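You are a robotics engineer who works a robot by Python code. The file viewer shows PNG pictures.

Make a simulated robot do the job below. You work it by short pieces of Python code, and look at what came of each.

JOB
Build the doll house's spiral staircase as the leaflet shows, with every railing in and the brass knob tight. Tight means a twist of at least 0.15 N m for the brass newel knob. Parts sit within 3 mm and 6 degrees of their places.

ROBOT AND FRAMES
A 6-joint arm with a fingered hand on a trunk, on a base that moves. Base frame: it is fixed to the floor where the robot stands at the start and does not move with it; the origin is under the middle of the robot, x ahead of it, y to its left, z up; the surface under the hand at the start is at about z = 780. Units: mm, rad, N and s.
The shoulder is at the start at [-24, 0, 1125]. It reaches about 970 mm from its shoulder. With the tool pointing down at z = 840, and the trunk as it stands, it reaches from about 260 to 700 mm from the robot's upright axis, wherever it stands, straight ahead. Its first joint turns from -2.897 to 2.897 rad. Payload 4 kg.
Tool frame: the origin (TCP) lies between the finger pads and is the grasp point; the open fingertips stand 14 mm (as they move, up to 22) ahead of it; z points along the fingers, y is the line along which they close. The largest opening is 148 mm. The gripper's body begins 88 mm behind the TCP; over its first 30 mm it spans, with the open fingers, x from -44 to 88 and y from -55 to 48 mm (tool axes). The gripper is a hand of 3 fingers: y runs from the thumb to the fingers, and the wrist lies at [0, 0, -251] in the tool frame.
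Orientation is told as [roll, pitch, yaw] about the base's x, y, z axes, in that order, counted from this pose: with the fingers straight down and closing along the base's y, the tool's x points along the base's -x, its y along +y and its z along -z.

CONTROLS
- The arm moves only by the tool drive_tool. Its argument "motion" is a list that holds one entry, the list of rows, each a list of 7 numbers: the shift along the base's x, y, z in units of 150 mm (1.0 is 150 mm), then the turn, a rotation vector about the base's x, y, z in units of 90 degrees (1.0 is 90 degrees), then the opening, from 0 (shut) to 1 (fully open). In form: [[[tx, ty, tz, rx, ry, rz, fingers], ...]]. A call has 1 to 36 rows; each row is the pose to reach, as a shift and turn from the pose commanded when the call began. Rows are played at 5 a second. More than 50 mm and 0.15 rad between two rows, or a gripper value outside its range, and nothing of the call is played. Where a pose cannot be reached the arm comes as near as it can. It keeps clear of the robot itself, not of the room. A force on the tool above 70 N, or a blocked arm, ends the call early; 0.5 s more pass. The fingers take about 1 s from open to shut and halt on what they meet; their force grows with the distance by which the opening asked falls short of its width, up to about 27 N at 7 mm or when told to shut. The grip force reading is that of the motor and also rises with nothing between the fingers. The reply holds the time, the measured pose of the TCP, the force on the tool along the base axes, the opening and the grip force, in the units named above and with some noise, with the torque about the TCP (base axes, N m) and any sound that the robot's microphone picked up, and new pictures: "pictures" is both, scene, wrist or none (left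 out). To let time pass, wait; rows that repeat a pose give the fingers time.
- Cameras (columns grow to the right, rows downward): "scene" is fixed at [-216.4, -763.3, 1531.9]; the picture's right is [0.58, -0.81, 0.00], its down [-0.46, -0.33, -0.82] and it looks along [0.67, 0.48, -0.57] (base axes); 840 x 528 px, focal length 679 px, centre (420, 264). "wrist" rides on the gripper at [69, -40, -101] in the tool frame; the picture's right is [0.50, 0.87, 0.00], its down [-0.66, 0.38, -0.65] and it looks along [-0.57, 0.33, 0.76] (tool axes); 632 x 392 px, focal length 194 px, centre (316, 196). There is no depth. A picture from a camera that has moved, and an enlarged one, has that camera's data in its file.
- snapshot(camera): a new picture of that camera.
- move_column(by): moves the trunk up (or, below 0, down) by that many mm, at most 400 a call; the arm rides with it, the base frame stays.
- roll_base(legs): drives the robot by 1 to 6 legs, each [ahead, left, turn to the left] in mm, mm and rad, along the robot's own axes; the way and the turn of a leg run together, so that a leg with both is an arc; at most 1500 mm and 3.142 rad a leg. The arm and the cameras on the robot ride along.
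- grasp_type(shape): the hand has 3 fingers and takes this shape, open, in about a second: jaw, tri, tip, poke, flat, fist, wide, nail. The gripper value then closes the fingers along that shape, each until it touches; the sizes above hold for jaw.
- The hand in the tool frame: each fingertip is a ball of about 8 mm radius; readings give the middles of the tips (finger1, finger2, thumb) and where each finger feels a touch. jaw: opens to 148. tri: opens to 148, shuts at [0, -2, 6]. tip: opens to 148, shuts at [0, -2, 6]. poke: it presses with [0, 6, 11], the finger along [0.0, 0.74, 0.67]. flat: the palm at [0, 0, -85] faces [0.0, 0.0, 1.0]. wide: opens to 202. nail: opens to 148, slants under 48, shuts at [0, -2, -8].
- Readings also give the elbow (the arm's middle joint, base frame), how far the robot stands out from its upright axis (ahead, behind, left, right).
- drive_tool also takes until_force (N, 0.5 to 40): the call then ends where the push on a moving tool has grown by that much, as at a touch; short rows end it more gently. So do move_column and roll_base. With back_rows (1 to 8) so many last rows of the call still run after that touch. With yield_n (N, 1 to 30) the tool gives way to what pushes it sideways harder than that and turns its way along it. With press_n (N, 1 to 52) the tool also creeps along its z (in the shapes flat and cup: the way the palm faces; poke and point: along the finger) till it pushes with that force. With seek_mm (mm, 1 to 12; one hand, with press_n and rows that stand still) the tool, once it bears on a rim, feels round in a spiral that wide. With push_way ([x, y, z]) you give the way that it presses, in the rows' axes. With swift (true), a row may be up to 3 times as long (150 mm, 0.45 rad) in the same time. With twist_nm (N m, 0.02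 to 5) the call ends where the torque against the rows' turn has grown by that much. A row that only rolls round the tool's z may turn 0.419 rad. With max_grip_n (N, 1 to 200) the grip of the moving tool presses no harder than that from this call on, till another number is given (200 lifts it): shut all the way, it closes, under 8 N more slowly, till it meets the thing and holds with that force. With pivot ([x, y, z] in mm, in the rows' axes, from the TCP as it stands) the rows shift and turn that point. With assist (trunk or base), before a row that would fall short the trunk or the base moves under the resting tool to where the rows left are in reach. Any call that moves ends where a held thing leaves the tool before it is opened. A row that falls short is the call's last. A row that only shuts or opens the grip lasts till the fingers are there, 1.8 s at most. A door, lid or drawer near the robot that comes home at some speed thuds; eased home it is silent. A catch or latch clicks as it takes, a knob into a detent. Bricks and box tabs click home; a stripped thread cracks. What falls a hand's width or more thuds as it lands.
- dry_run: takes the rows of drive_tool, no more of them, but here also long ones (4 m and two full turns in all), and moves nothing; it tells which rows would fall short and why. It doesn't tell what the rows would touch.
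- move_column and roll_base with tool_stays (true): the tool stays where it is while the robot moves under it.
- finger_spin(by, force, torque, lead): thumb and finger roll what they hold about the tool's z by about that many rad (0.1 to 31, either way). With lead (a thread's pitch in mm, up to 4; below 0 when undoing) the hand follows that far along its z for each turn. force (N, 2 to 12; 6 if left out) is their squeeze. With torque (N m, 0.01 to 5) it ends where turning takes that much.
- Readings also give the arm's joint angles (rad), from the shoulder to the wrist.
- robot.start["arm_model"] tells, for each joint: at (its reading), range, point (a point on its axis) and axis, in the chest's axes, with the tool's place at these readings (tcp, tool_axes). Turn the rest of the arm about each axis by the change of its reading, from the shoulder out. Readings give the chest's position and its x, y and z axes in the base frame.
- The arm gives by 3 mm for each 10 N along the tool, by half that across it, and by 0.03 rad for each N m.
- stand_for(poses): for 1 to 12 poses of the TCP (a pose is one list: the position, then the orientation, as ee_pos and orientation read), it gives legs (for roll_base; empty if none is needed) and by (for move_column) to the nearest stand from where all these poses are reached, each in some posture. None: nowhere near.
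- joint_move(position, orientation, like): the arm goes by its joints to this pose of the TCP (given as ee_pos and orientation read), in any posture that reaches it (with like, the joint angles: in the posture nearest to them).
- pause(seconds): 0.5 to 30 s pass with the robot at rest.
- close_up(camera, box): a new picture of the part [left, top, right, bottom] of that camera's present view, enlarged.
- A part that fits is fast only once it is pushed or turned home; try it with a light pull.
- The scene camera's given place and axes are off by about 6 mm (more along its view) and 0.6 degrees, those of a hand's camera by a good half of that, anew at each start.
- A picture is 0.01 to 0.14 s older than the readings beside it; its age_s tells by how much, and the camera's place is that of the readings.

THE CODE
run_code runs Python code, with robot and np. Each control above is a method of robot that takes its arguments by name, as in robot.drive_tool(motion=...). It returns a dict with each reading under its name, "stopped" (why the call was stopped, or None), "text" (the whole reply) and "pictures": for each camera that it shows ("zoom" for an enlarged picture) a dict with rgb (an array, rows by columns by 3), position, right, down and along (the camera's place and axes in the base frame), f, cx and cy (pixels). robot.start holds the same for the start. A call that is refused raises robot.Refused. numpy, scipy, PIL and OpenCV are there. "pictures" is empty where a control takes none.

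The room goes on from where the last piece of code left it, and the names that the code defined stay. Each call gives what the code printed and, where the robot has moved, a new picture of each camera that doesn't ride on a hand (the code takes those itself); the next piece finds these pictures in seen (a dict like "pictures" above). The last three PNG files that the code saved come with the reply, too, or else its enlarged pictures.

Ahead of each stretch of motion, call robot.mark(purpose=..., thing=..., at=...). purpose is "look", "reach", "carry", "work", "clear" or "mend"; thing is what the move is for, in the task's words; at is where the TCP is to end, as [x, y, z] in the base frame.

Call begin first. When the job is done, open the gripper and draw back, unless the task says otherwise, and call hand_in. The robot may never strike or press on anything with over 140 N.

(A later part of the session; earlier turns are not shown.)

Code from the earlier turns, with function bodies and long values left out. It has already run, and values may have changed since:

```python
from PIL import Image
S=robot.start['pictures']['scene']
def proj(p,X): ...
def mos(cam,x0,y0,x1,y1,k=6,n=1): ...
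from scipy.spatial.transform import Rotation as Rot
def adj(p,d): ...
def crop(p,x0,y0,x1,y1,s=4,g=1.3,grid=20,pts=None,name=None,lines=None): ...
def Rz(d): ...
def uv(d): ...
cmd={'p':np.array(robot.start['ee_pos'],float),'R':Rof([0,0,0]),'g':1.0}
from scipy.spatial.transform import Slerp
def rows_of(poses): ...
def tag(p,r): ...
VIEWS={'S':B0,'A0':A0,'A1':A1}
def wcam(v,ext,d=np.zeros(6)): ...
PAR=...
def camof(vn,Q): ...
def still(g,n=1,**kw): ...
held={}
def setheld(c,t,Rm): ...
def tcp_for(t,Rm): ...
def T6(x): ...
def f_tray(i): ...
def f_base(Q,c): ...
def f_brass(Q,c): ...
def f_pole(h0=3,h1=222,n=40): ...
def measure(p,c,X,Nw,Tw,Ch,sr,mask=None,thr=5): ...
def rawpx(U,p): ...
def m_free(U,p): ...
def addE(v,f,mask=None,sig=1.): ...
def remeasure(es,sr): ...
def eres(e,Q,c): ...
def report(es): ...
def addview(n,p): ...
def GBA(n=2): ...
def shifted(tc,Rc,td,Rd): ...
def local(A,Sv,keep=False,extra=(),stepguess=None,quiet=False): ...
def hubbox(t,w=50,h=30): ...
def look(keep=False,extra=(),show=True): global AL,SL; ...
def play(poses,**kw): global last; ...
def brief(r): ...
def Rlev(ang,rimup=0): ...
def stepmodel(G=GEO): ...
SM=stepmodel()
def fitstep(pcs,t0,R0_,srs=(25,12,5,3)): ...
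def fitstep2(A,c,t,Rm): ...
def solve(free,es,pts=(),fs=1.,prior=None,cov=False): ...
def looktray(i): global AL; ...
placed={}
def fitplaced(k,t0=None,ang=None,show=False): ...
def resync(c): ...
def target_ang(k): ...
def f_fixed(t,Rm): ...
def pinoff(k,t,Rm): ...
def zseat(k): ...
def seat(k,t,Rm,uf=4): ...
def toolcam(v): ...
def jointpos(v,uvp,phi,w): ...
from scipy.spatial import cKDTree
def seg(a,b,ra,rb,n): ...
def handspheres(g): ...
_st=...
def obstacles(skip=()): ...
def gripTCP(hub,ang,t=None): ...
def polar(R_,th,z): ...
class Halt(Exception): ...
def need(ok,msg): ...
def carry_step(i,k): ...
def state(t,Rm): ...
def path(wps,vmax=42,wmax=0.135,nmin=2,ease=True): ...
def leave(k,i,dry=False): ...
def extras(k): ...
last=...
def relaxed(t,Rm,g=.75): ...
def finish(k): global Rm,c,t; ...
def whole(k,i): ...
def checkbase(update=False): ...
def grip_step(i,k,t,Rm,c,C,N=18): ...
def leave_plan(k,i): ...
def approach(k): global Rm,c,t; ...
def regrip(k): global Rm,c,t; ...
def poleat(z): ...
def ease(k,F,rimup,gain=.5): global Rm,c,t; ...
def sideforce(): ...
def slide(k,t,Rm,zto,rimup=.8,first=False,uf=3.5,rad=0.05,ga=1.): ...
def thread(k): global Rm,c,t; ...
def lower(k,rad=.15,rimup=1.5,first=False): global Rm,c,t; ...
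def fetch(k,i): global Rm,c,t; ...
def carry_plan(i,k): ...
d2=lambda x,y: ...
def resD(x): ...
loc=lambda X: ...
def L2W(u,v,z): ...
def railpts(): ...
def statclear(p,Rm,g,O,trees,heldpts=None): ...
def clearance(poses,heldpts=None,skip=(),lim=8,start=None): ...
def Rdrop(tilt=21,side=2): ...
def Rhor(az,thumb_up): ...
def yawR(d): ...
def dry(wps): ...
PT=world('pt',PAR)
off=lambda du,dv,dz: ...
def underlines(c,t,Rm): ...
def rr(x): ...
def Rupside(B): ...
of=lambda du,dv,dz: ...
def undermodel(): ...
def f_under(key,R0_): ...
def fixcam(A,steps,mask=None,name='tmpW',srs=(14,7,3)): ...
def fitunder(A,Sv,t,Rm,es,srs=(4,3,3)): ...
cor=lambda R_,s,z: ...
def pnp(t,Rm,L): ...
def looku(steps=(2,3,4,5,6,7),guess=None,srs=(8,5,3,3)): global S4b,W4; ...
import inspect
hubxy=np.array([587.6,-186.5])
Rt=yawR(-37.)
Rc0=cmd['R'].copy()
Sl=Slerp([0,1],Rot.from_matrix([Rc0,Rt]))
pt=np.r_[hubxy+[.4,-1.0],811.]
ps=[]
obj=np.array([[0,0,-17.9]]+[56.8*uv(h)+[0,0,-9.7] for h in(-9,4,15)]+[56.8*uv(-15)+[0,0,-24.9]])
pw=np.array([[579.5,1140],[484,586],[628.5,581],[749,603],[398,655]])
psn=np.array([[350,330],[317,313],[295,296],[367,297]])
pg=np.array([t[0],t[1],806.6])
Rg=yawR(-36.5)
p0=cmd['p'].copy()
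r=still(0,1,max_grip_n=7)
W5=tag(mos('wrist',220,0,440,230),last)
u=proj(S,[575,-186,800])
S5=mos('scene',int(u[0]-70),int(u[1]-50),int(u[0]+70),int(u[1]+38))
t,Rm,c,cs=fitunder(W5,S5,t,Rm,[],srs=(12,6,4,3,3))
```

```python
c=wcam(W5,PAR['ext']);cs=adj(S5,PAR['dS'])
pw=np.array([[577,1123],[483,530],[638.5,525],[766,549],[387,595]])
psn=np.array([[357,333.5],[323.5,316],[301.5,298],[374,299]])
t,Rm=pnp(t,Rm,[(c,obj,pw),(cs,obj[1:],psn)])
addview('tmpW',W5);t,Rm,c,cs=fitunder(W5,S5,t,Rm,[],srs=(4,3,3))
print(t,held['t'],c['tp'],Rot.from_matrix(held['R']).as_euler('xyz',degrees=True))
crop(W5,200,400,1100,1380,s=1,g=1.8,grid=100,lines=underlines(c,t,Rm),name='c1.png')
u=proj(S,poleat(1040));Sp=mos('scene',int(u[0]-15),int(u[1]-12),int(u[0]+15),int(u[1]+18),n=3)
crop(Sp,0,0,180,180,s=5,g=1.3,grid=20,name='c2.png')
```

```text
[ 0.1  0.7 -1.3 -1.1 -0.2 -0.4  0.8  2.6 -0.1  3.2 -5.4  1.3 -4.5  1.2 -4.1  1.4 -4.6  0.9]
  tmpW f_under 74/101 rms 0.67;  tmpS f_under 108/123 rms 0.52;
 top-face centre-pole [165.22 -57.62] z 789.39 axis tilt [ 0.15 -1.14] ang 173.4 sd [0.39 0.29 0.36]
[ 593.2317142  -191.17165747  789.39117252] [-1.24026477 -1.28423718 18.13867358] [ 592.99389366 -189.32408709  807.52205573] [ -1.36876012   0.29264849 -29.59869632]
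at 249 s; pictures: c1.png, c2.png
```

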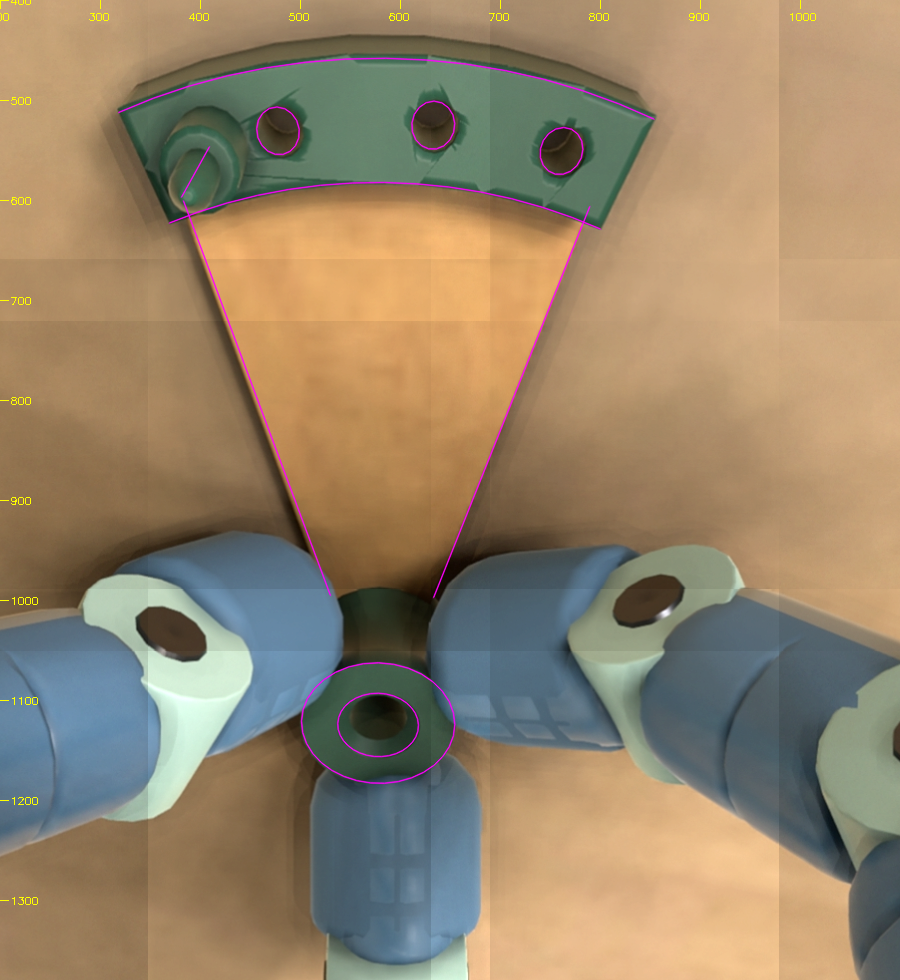

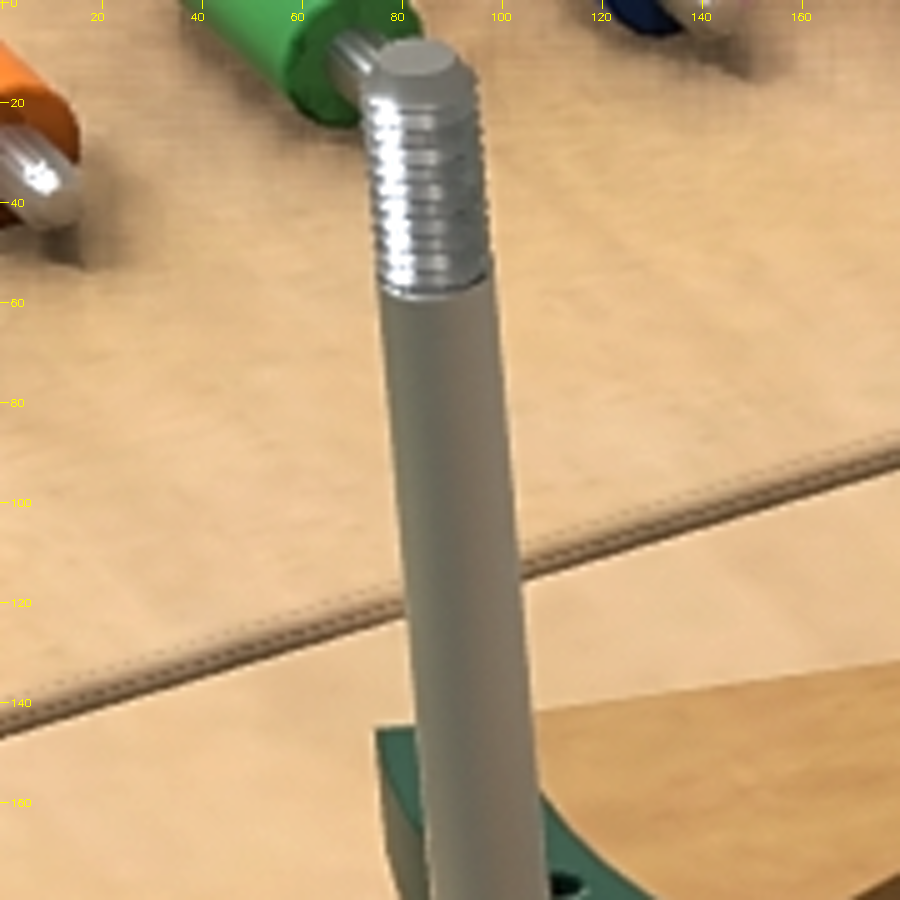

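```python
resync(c)
# step is flat on the mat: keep that as in-hand orientation, anchor at the visible hub face
face=t-17.9*Rm[:,2];Rm=Rupside(173.5);t=face+17.9*Rm[:,2];setheld(c,t,Rm);held['g']=.15;print(held)
ph,Rh_=tcp_for(poleat(PT+3),Rupside(173.5));p0=cmd['p'].copy()
wps=[(p0+[0,0,25],Rh_,0),(np.array([585,-186,930.]),Rh_,0),(np.array([535,-170,1040.]),Rh_,0),(ph+[22,-7,14],Rh_,0),(ph,Rh_,0)]
ps=path(wps,vmax=32);ps=[(p0+[0,0,3],Rh_,0)]+ps
print(len(ps),clearance(ps,_st));print(robot.dry_run(motion=[rows_of(ps)])['text'][:60])
robot.mark(purpose='mend',thing='dropped step',at=list(map(float,ph)))
r=play(ps+[ps[-1]]*2);print(brief(r),r['fingertips'])
t,Rm,c=looku()
```

```text
{'t': array([-1.48912447, -1.54506258, 18.14384474]), 'R': array([[ 0.86880701,  0.49514536,  0.00233546],
       [-0.49515083,  0.86879925,  0.00367666],
       [-0.00020856, -0.00435072,  0.99999051]]), 'g': 0.15}
16 {('mat', 'tip'): (6.9, 0), ('mat', 'held'): (3.6, 0), ('pole', 'held'): (5.6, 14)}
every row is in reach
fingertips at the last pose, as now be
t=252.5 ee_pos=[429.0, -131.2, 1067.0] force=[-0.5, 0.1, -1.0] mean force=[0.02, -0.05, 0.05] torque=[0.0, -0.01, 0.0] grip_width=22.6 gripper_force=7.0 [[10.2, 5.8, 2.9], [-12.5, 6.4, 4.2], [-0.2, -15.2, 3.7]]
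  tmpW f_base 69/69 rms 0.26;  tmpW f_fixed 28/35 rms 0.36;  tmpW f_fixed 32/44 rms 0.55;  tmpW f_fixed 15/19 rms 0.70;  tmpW f_fixed 31/38 rms 0.39;  tmpW f_fixed 33/41 rms 0.49;  tmpW f_fixed 11/14 rms 0.39;
  tmpW f_under 77/105 rms 0.69;  tmpS f_under 81/100 rms 0.81;
 top-face centre-pole [ 0.9  -0.33] z 1048.75 axis tilt [-0.56 -1.21] ang 173.8 sd [0.09 0.08 0.08]
at 252 s; pictures: scene, c1.png, c2.png
```

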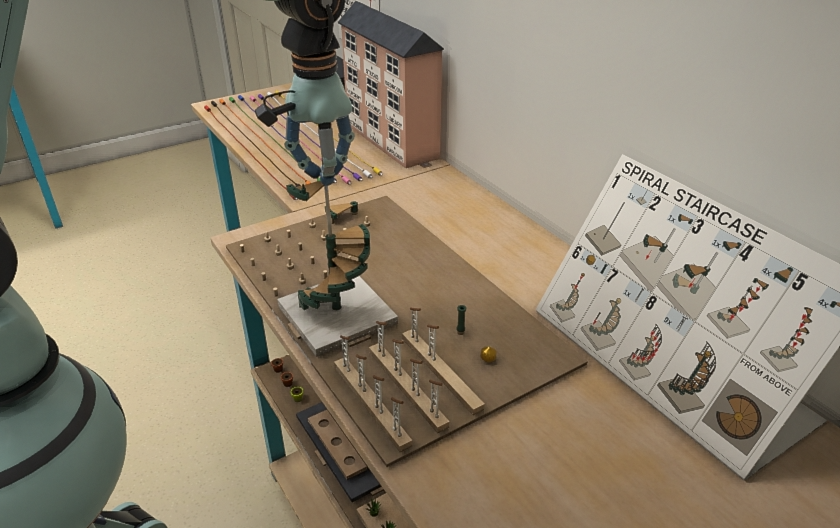

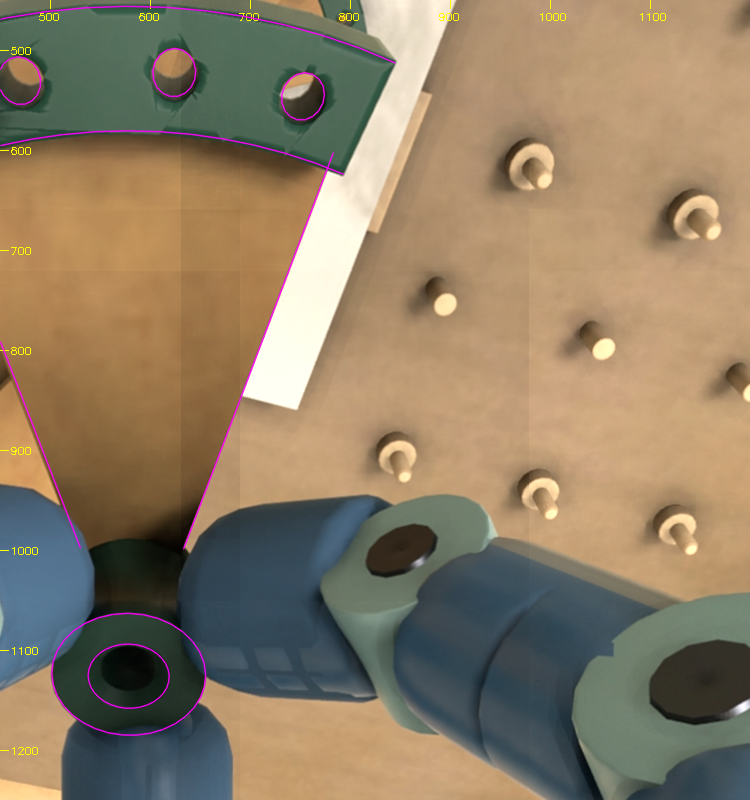

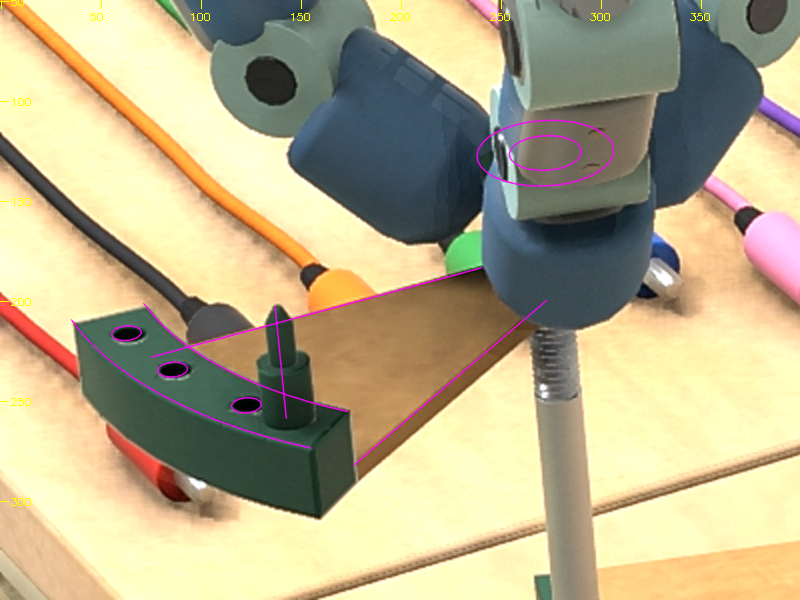

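```python
src=inspect.getsource(solve).replace("[.6,.6,.6,.0015,.0015,.0015]","WPRI");WPRI=[.6,.6,.6,.0015,.0015,.0015];exec(src)
Wb=tag(mos('wrist',200,0,460,230),last);Sb=mos('scene',275,165,345,215,n=2)
def uest(A,Sv,wp,tiltprior=None,steps=(0,1,2,3,4,5,6,7),show=False):
    global WPRI
    WPRI=wp
    es=fixcam(A,steps);c=camof('tmpW',PAR);t,Rm=c['tp']+c['tR']@held['t'],c['tR']@held['R']
    addview('tmpS',Sv);PAR['tmpH']=np.r_[t,0,0,0];fu=f_under('tmpH',Rm)
    es=es+[dict(v='tmpW',f=fu,mask=None,sig=1.),dict(v='tmpS',f=fu,mask=None,sig=1.)]
    for sr in(8,5,3,3): remeasure(es,sr);sd=solve(['dtmpW','tmpH'],es,fs=max(1,sr/4))
    x=PAR.pop('tmpH');t,Rm=x[:3],Rot.from_rotvec(x[3:]).as_matrix()@Rm;c=camof('tmpW',PAR);print('   dW',PAR['dtmpW'].round(4));del VIEWS['tmpS'],VIEWS['tmpW'],PAR['dtmpW']
    zu=-Rm[:,2];print('  off',(t-poleat(t[2]))[:2].round(2),t[2].round(2),'face',(t+17.9*zu-poleat(t[2]))[:2].round(2),'tilt',np.degrees(zu[:2]).round(2))
    WPRI=[.6,.6,.6,.0015,.0015,.0015];return t,Rm,c
for wp in([.6,.6,.6,.0015,.0015,.0015],[1,1,1,.005,.005,.005]):
    t_,R_,c_=uest(Wb,Sb,wp)
L=[proj(c_,np.array([poleat(z) for z in(810,1045)]))]+underlines(c_,t_,R_)
pts=np.vstack([proj(c_,SM[0]@placed[j][1].T+placed[j][0]) for j in range(8)])
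crop(Wb,100,100,1300,1380,s=1,g=1.5,grid=100,lines=L,pts=pts,name='c1.png')
```

```text
tmpW f_base 69/69 rms 0.40;  tmpW f_fixed 26/45 rms 0.73;  tmpW f_fixed 25/30 rms 0.47;  tmpW f_fixed 28/35 rms 0.27;  tmpW f_fixed 34/45 rms 0.64;  tmpW f_fixed 13/20 rms 0.52;  tmpW f_fixed 28/37 rms 0.31;  tmpW f_fixed 32/42 rms 0.35;  tmpW f_fixed 10/15 rms 0.38;
   dW [-0.4166 -0.7377 -0.4833  0.0003  0.0006 -0.0016]
  off [ 0.94 -0.31] 1048.82 face [ 0.74 -0.67] tilt [-0.65 -1.15]
  tmpW f_base 62/64 rms 0.73;  tmpW f_fixed 28/46 rms 0.79;  tmpW f_fixed 25/31 rms 0.43;  tmpW f_fixed 30/39 rms 0.48;  tmpW f_fixed 35/45 rms 0.62;  tmpW f_fixed 11/18 rms 0.32;  tmpW f_fixed 30/42 rms 0.41;  tmpW f_fixed 34/43 rms 0.37;  tmpW f_fixed 9/16 rms 0.24;
   dW [-0.414  -0.7501 -0.5162  0.0004  0.0006 -0.0017]
  off [ 0.93 -0.32] 1048.79 face [ 0.74 -0.68] tilt [-0.62 -1.16]
at 252 s; pictures: c1.png
```

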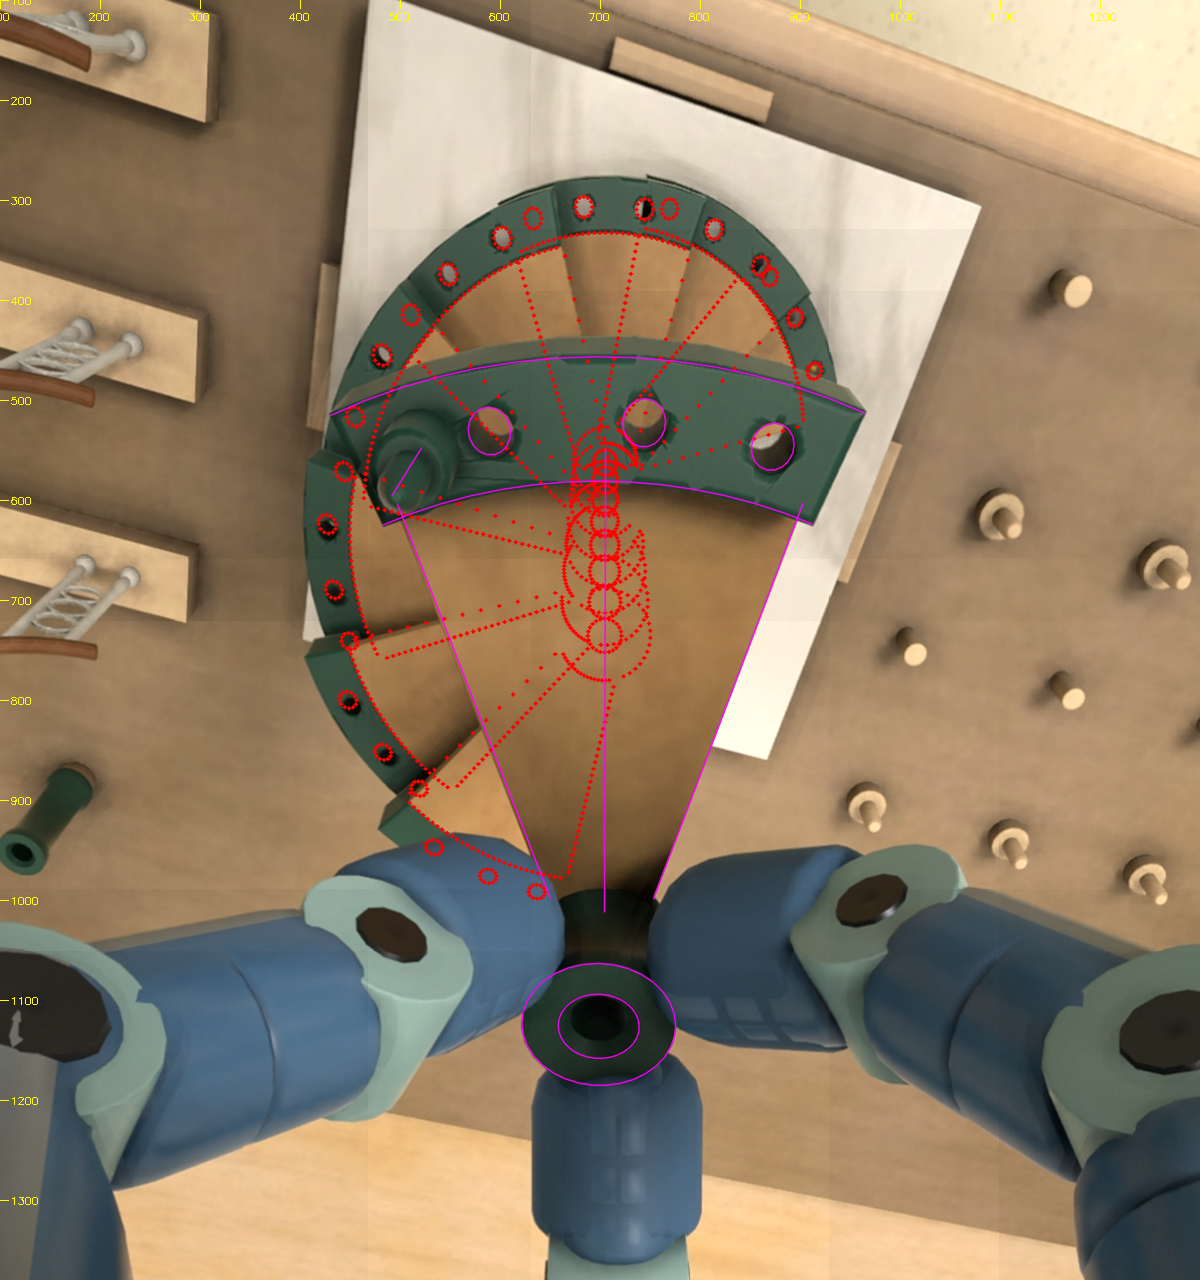

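```python
p0=cmd['p'].copy();R1=cmd['R'].copy();d=np.array([-.9,.5,-2.2])
r=play([(p0+d*[.8,.8,.5],R1,0),(p0+d,R1,0),(p0+d,R1,0)]);print(brief(r))
t,Rm,c=looku()
```

```text
t=253.1 ee_pos=[426.3, -131.7, 1063.9] force=[0.3, 0.4, 0.1] torque=[0.01, 0.01, -0.01] grip_width=22.6 gripper_force=7.0
  tmpW f_base 70/71 rms 0.33;  tmpW f_fixed 28/32 rms 0.33;  tmpW f_fixed 27/42 rms 0.46;  tmpW f_fixed 9/16 rms 0.45;  tmpW f_fixed 33/41 rms 0.46;  tmpW f_fixed 34/39 rms 0.53;  tmpW f_fixed 6/13 rms 0.31;
  tmpW f_under 75/104 rms 0.75;  tmpS f_under 84/100 rms 0.80;
 top-face centre-pole [-0.69 -0.06] z 1046.83 axis tilt [-0.66 -1.17] ang 173.7 sd [0.09 0.08 0.08]
at 253 s; pictures: scene, c1.png, c2.png
```

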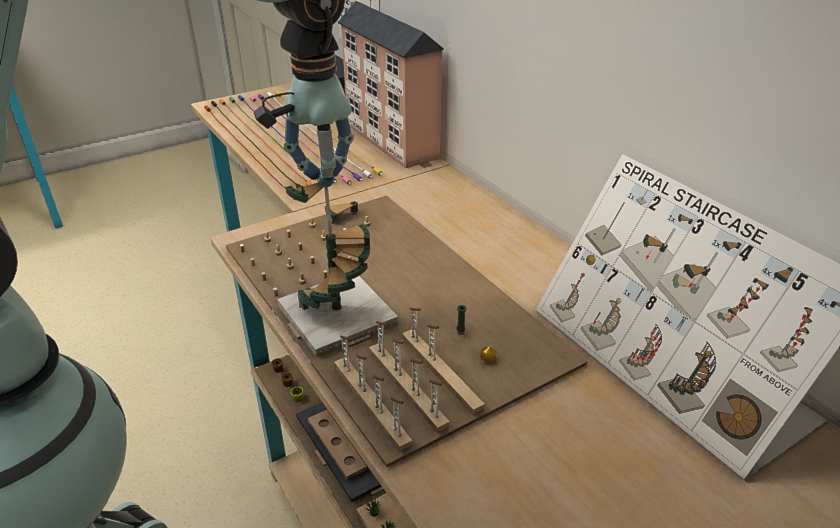

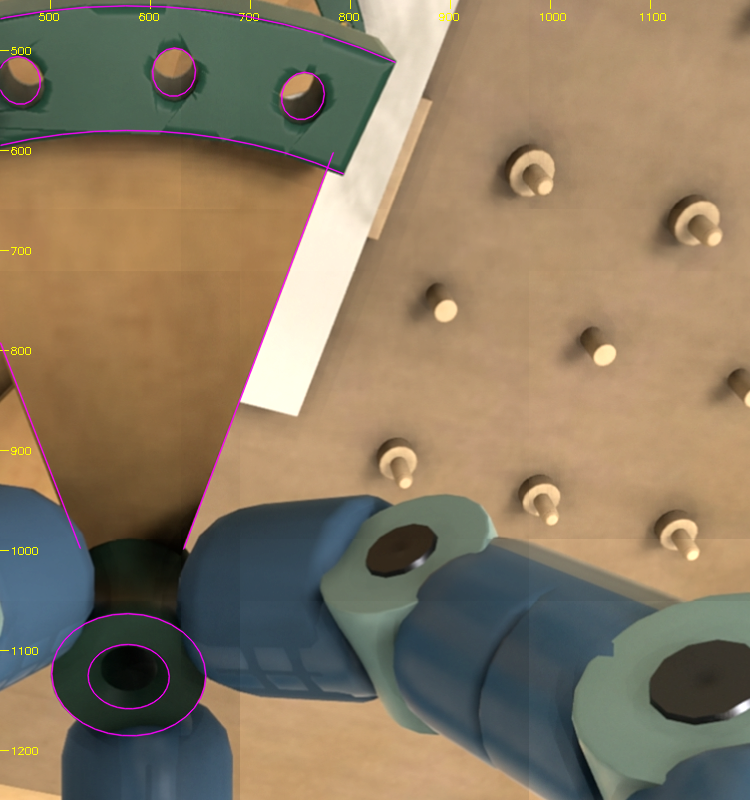

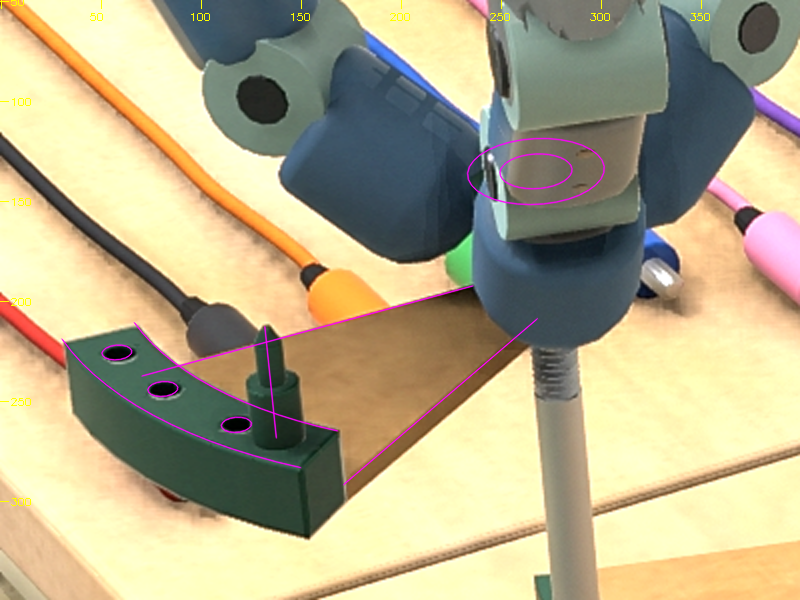

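```python
p0=cmd['p'].copy();R1=cmd['R'].copy();d=np.array([.5,.25,0])
zs=[.2,.6,1.1,1.6,2.1,2.6,3.2,3.9,4.7,5.6,6.6]
r=play([(p0+d+[0,0,-z],R1,0) for z in zs],until_force=2);print(brief(r),r['fingertips'])
t,Rm,c=looku();print(held['t'])
```

```text
STOP stopped in row 8: the held thing left the tool; the commanded pose is  t=255.0 ee_pos=[427.1, -130.3, 1061.9] force=[0.7, -0.6, 0.0] torque=[0.0, -0.02, 0.03] grip_width=17.6 gripper_force=6.9 [[6.4, 3.1, 0.7], [-9.2, 4.6, 1.7], [-0.8, -11.0, 2.9]]
  tmpW f_base 70/72 rms 0.37;  tmpW f_fixed 29/31 rms 0.41;  tmpW f_fixed 32/46 rms 0.56;  tmpW f_fixed 10/13 rms 1.06;  tmpW f_fixed 10/16 rms 0.91;  tmpW f_fixed 37/44 rms 0.64;  tmpW f_fixed 32/38 rms 0.74;
  tmpW f_under 8/10 rms 0.77;  tmpS f_under 32/49 rms 0.74;
 top-face centre-pole [ 0.25 -0.52] z 1044.01 axis tilt [-0.21  4.68] ang 173.6 sd [0.13 0.14 0.14]
[-1.65968175 -1.95191833 17.24656115]
at 260 s; pictures: scene, c1.png, c2.png
```

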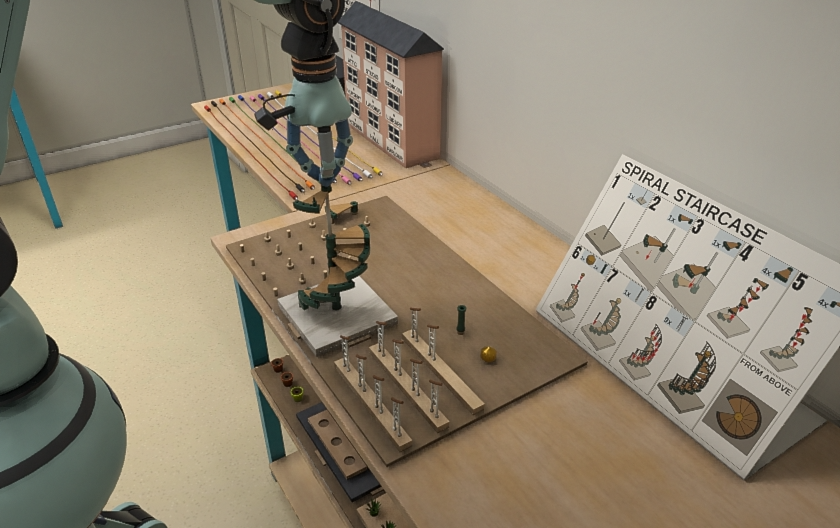

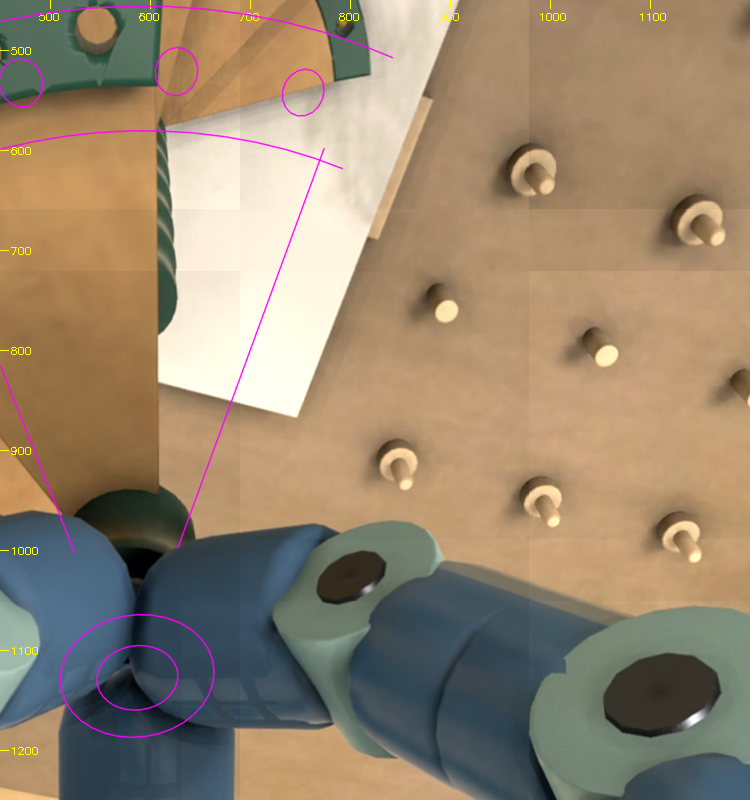

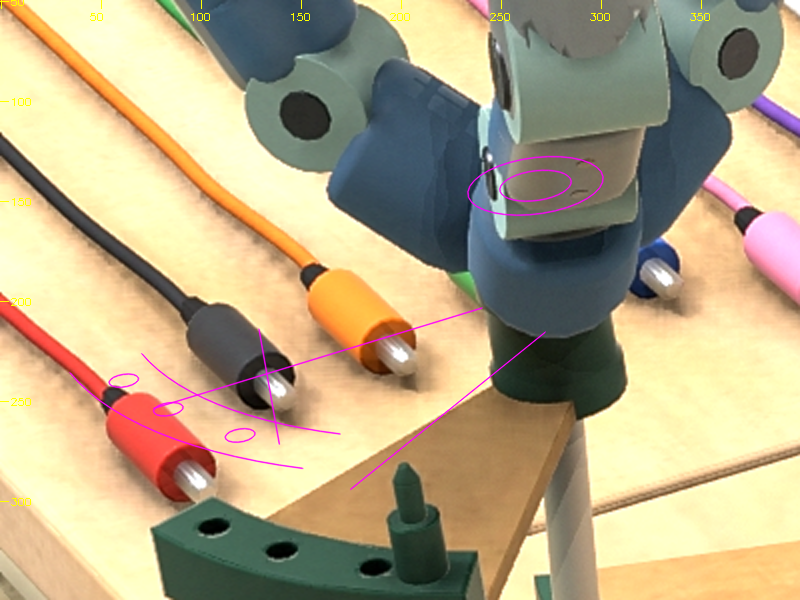

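```python
print(last['text'])
Wb=tag(mos('wrist',200,0,460,230),last);Sb=mos('scene',280,170,360,225,n=2)
crop(Wb,100,100,1300,1380,s=1,g=1.5,grid=100,name='c1.png');crop(Sb,0,0,480,330,s=2,g=1.7,grid=50,name='c2.png')
```

```text
t: 255.0
ee_pos: [427.1, -130.3, 1061.9]
orientation: [-0.003, -0.003, -0.638]
force: [0.7, -0.6, 0.0]
torque: [0.0, -0.02, 0.03]
grip_width: 17.6
gripper_force: 6.9
shape: jaw
fingertips: [[6.4, 3.1, 0.7], [-9.2, 4.6, 1.7], [-0.8, -11.0, 2.9]]
touch: [-, [-7.0, 1.9, 9.3], -]
joint angles: [0.298, 0.208, 0.0, 1.805, 0.044, 1.002, -1.25]
elbow: [132.1, -34.4, 1464.0]
joints allow a turn about the tool's z of: [4.189, -1.745]
trunk travel left (down, up): [-275.0, 42.0]
robot x, y, heading: [-1.5, 1.8, -0.0]
stands out: [486.0, 278.0, 355.0, 260.0]
chest position: [-53.9, -0.1, 1128.8]
chest axes: [[0.9912, 0.0, -0.1323], [0.0, 1.0, 0.0], [0.1323, 0.0, 0.9912]]
stopped in row 8: the held thing left the tool; the commanded pose is now the measured one
at 266 s; pictures: c1.png, c2.png
```

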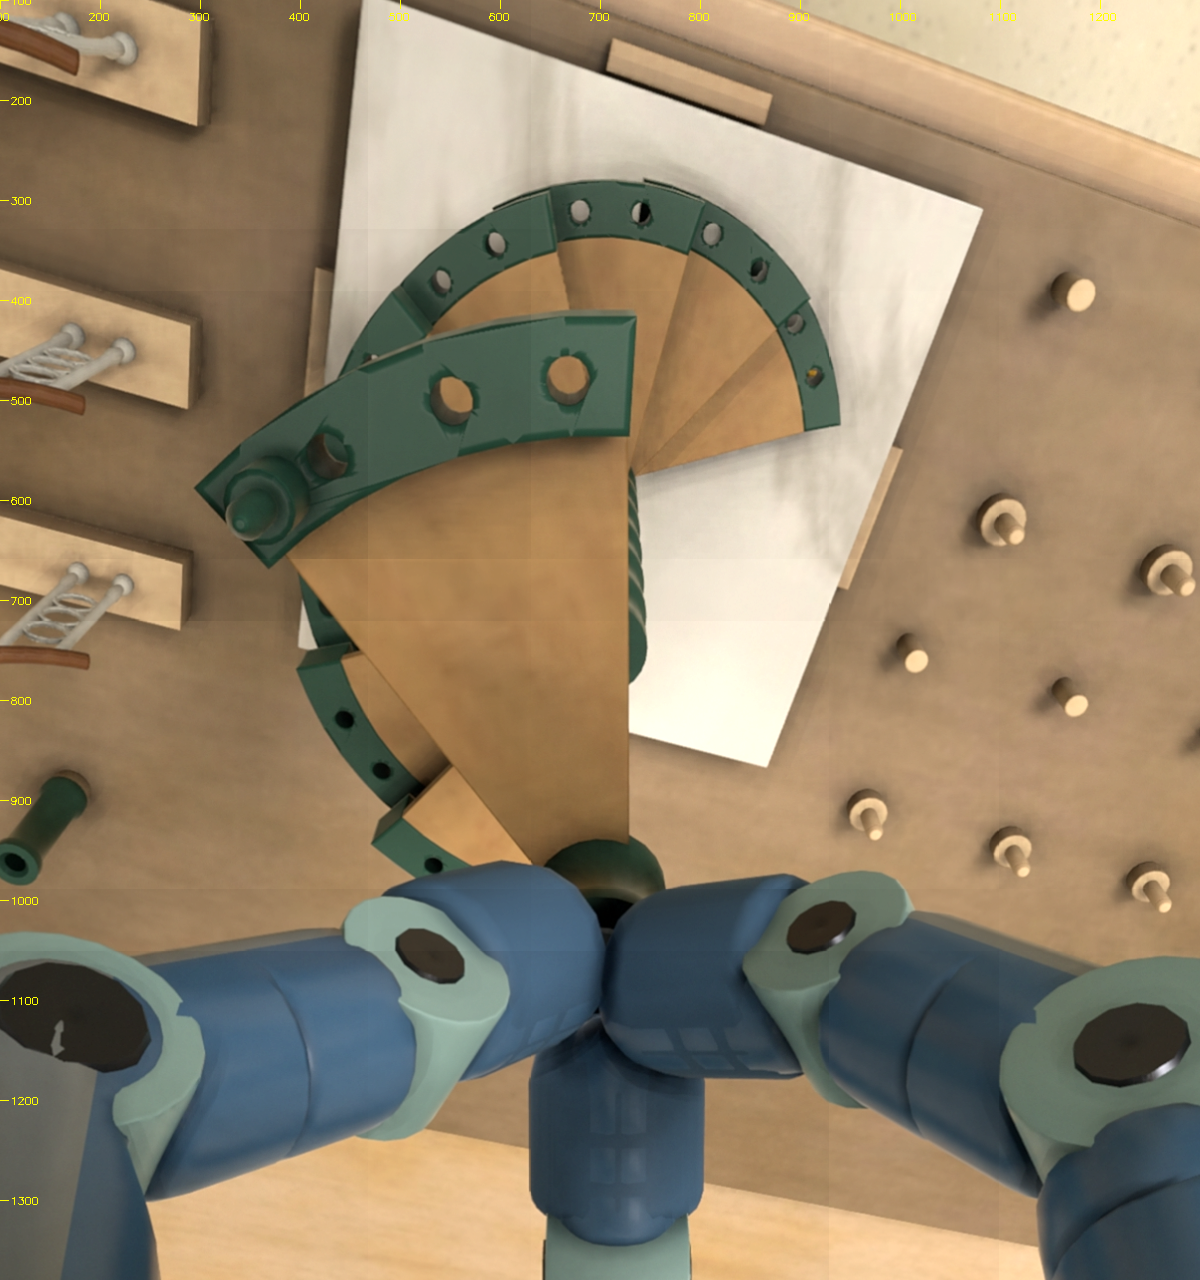

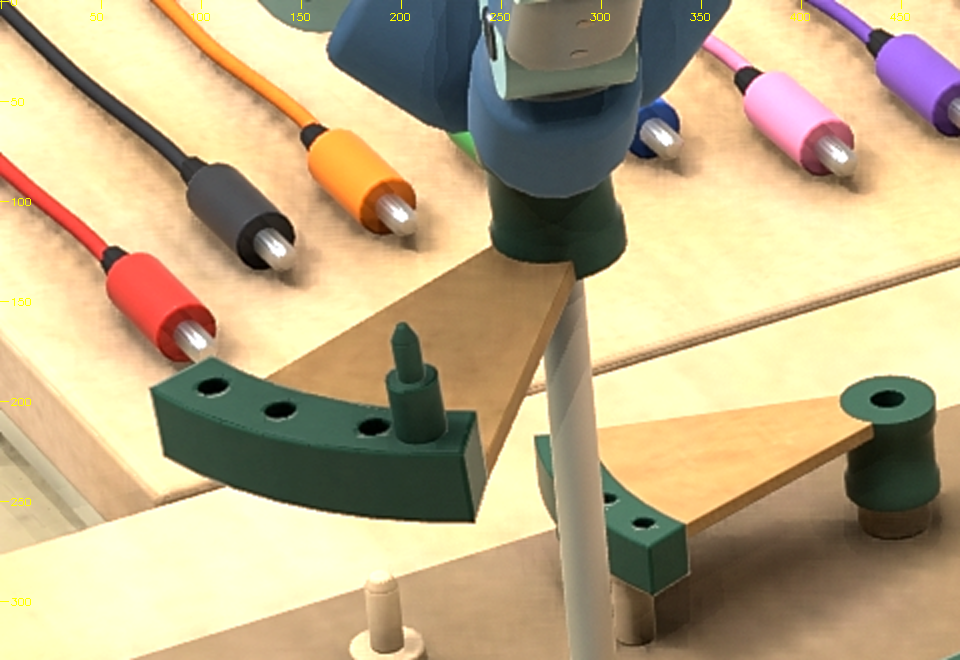

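```python
es=fixcam(Wb,(0,1,2,3,5,6));c=camof('tmpW',PAR);cs=adj(Sb,PAR['dS'])
pw=np.array([[428,455],[551,500],[667,479],[342,621]]);pw[0]=[429,556]
psn=np.array([[186,213],[139.5,204.5],[106,192.5],[201,162]])
t,Rm=pnp(poleat(1035),Rupside(195),[(c,obj[1:],pw),(cs,obj[1:],psn)])
t,Rm,c,cs=fitunder(Wb,Sb,t,Rm,es,srs=(5,3,3));print(t,c['tp'])
crop(Wb,200,300,900,1150,s=1,g=1.6,grid=100,lines=underlines(c,t,Rm),name='c1.png')
Sb2=mos('scene',280,170,360,225,n=1)
crop(Sb2,0,0,480,330,s=2,g=1.7,grid=50,lines=underlines(adj(Sb2,PAR['dS']),t,Rm)+[proj(cs,np.array([poleat(z) for z in(950,PT)]))],name='c2.png')
```

```text
tmpW f_base 70/71 rms 0.36;  tmpW f_fixed 44/59 rms 0.54;  tmpW f_fixed 28/32 rms 0.52;  tmpW f_fixed 29/31 rms 0.38;  tmpW f_fixed 32/46 rms 0.61;  tmpW f_fixed 11/16 rms 0.98;  tmpW f_fixed 40/48 rms 0.67;
[-1.3  0.3  1.   0.2  1.8 -0.1 -2.5  0.7  0.2  0.7 -0.4  1.2 -0.9  1.5 -2.  -0.3]
  tmpW f_under 68/77 rms 0.70;  tmpS f_under 100/107 rms 0.66;
 top-face centre-pole [ 0.05 -0.09] z 1034.8 axis tilt [-5.04  1.18] ang 191.4 sd [0.08 0.08 0.11]
[ 428.021179   -133.49065534 1034.80134613] [ 428.14699023 -131.36428569 1061.23200429]
at 268 s; pictures: c1.png, c2.png
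```

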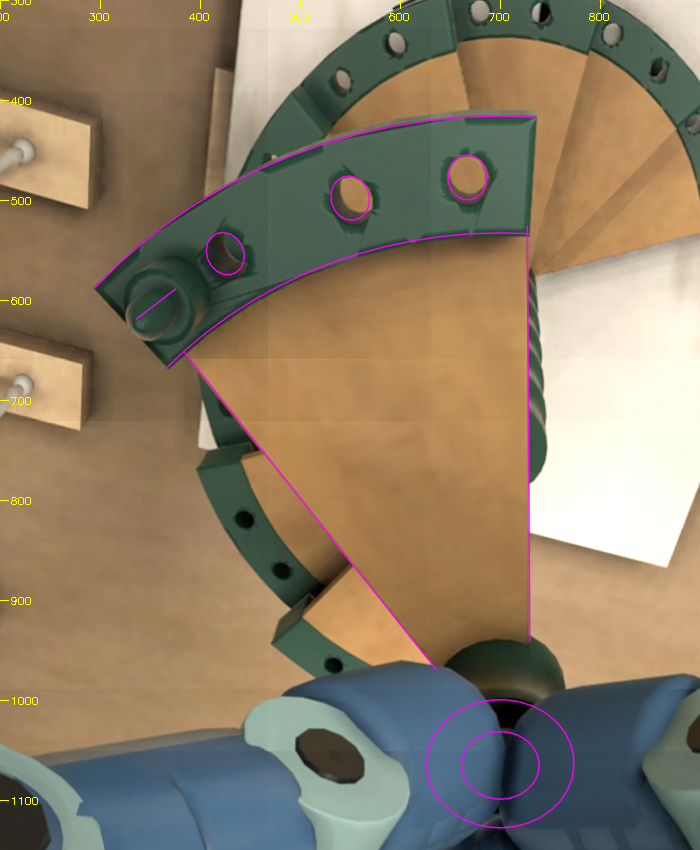

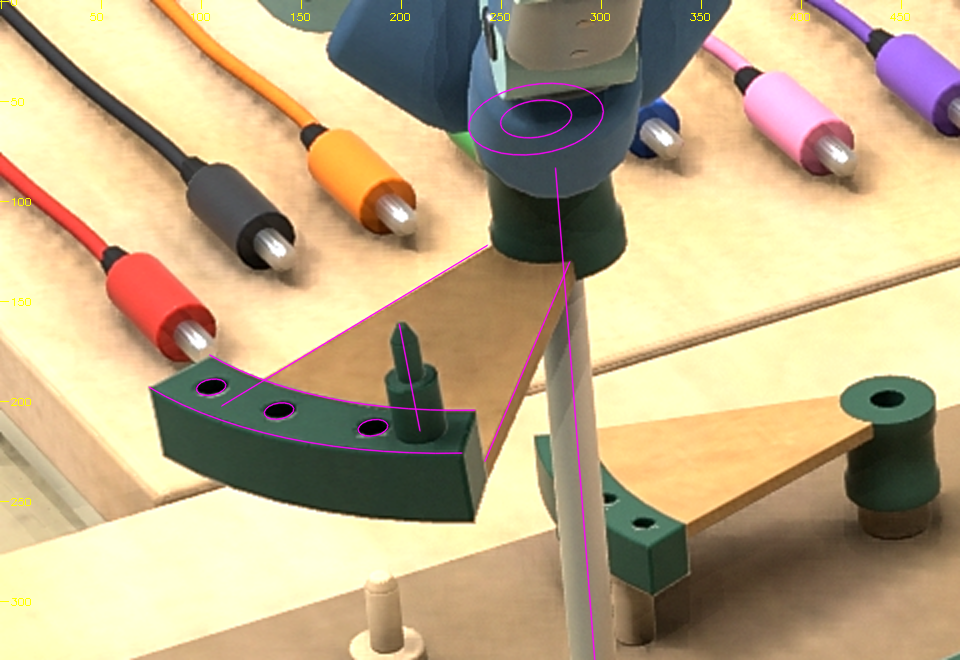

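```python
resync(c);hang=(t.copy(),Rm.copy());B=191.4
RP=34.
az=B+90;Rp=Rhor(az,True)
Pm=poleat(1035)+RP*uv(B);Pm[2]=1035.0     # plate mid-plane target
pp=Pm-Rp@np.array([0,-3,4.5])
pre=pp-30*uv(az)
p0=cmd['p'].copy();R1=cmd['R'].copy();Sl=Slerp([0,1],Rot.from_matrix([R1,Rp]));SR=lambda f:Sl(f).as_matrix()
g=28/148
wps=[(p0+[0,1,12],R1,22/148),(p0+[-8,22,24],SR(.22),g),(pp-52*uv(az)+[0,0,26],SR(.62),g),(pp-46*uv(az)+[0,0,4],SR(.93),g),(pre,Rp,g)]
placed[99]=hang
ps=path(wps,vmax=30);print(len(ps),clearance(ps,lim=14))
print(robot.dry_run(motion=[rows_of(ps)])['text'][:300])
print(clearance(path([(pp,Rp,g)]) ,lim=14,start=(pre,Rp,g)) if 0 else statclear(pp,Rp,g,obstacles(),{k:cKDTree(v[0]) for k,v in obstacles().items()}))
del placed[99]
Rflip=lambda f:Rz(-18*f)@Rot.from_rotvec(uv(az)*np.pi*f).as_matrix()@Rp
pend=poleat(1060)+RP*uv(353.4)
dry([(pre,Rp),(pp,Rp),(pp+[0,0,40],Rp),(poleat(1100),Rflip(.5)),(pend+[0,0,10],Rflip(1)),(pend+[0,0,-92],Rflip(1))])
print(robot.start['arm_model'])
```

```text
17 {('step100', 'tip'): (2.4, 16)}
every row is in reach
fingertips at the last pose, as now bent (base frame): [[382.0, -108.0, 1030.0], [397.0, -106.0, 1028.0], [388.0, -109.0, 1044.0]]
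{('pole', 'finger'): 11.8022265582353, ('pole', 'tip'): -0.8767863460006424, ('step100', 'finger'): 8.683043051020402, ('step100', 'tip'): 0.6216826300719003}
10 every row is in reach

{'at': [0.33161, -0.04468, 0.0, 2.12633, 0.05358, 0.93497, -1.93156], 'range': [[-2.86234, 2.86234], [-1.46608, 2.05949], [0.0, 0.0], [0.03491, 2.56563], [-2.86234, 2.86234], [-2.00713, 2.00713], [-3.00197, 3.00197]], 'point': [[30.0, 0.0, -167.5], [30.0, 0.0, 0.0], [25.3, 1.6, 112.2], [50.1, -6.9, 375.7], [158.9, -44.4, 354.8], [352.7, -111.1, 239.9], [362.0, -111.1, 170.6]], 'axis': [[0.0, 0.0, -1.0], [0.3255, 0.9455, 0.0], [0.0, 0.0, 0.0], [0.3255, 0.9455, 0.0], [0.8248, -0.284, -0.4889], [0.3498, 0.9357, 0.0467], [0.1324, 0.0, -0.9912]], 'slides': [False, False, False, False, False, False, False], 'tcp': [385.9, -111.1, -8.5], 'tool_axes': [[-0.9912, -0.0001, -0.1324], [-0.0001, 1.0, 0.0], [0.1324, 0.0, -0.9912]]}
at 270 s; pictures: scene
```

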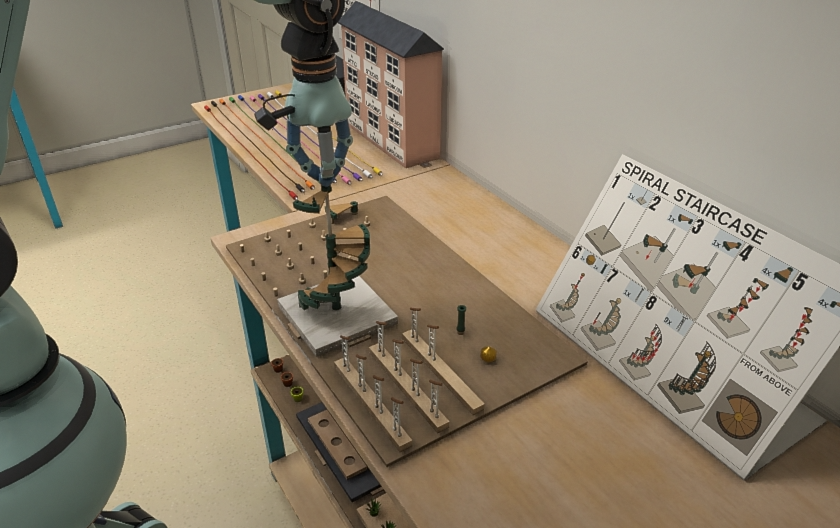

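```python
RP=36.;g=25/148
pp=poleat(1035)+RP*uv(B)-4.5*uv(az);pp[2]=1028.7
pre=pp-34*uv(az)
wps=[(p0+[0,1,12],R1,22/148),(p0+[-8,22,24],SR(.22),g),(pp-54*uv(az)+[0,0,30],SR(.62),g),(pp-48*uv(az)+[0,0,5],SR(.93),g),(pre,Rp,g)]
placed[99]=hang
ps=path(wps,vmax=30);ps=[(p0+[0,0,3],R1,0)]+ps;print(len(ps),clearance(ps[1:],lim=14,start=ps[1]))
del placed[99]
need(robot.dry_run(motion=[rows_of(ps)])['text'].startswith('every row'),'reach')
robot.mark(purpose='mend',thing='dropped step',at=list(map(float,pp)))
r=play(ps+[ps[-1]]);print(brief(r),r['joint angles'],r['elbow'],r['fingertips'])
wp=robot.snapshot(camera='wrist')['pictures']['wrist'];Image.fromarray(wp['rgb']).resize((1264,784),Image.LANCZOS).save('c1.png')
Sb=mos('scene',260,150,360,225,n=1)
crop(Sb,0,0,600,450,s=2,g=1.6,grid=50,lines=underlines(adj(Sb,PAR['dS']),*hang),name='c2.png')
```

```text
18 {('step100', 'tip'): (6.2, 0)}
t=276.4 ee_pos=[386.7, -103.4, 1029.5] force=[0.3, 1.4, 0.0] torque=[-0.02, 0.0, 0.0] grip_width=25.1 gripper_force=0.1 [-0.368, 0.663, 0.0, 2.187, -1.415, 1.646, -0.161] [250.9, 95.0, 1365.5] [[17.7, 9.2, 6.1], [-16.7, 9.6, 6.4], [0.3, -20.2, 5.8]]
at 276 s; pictures: scene, c1.png, c2.png
```

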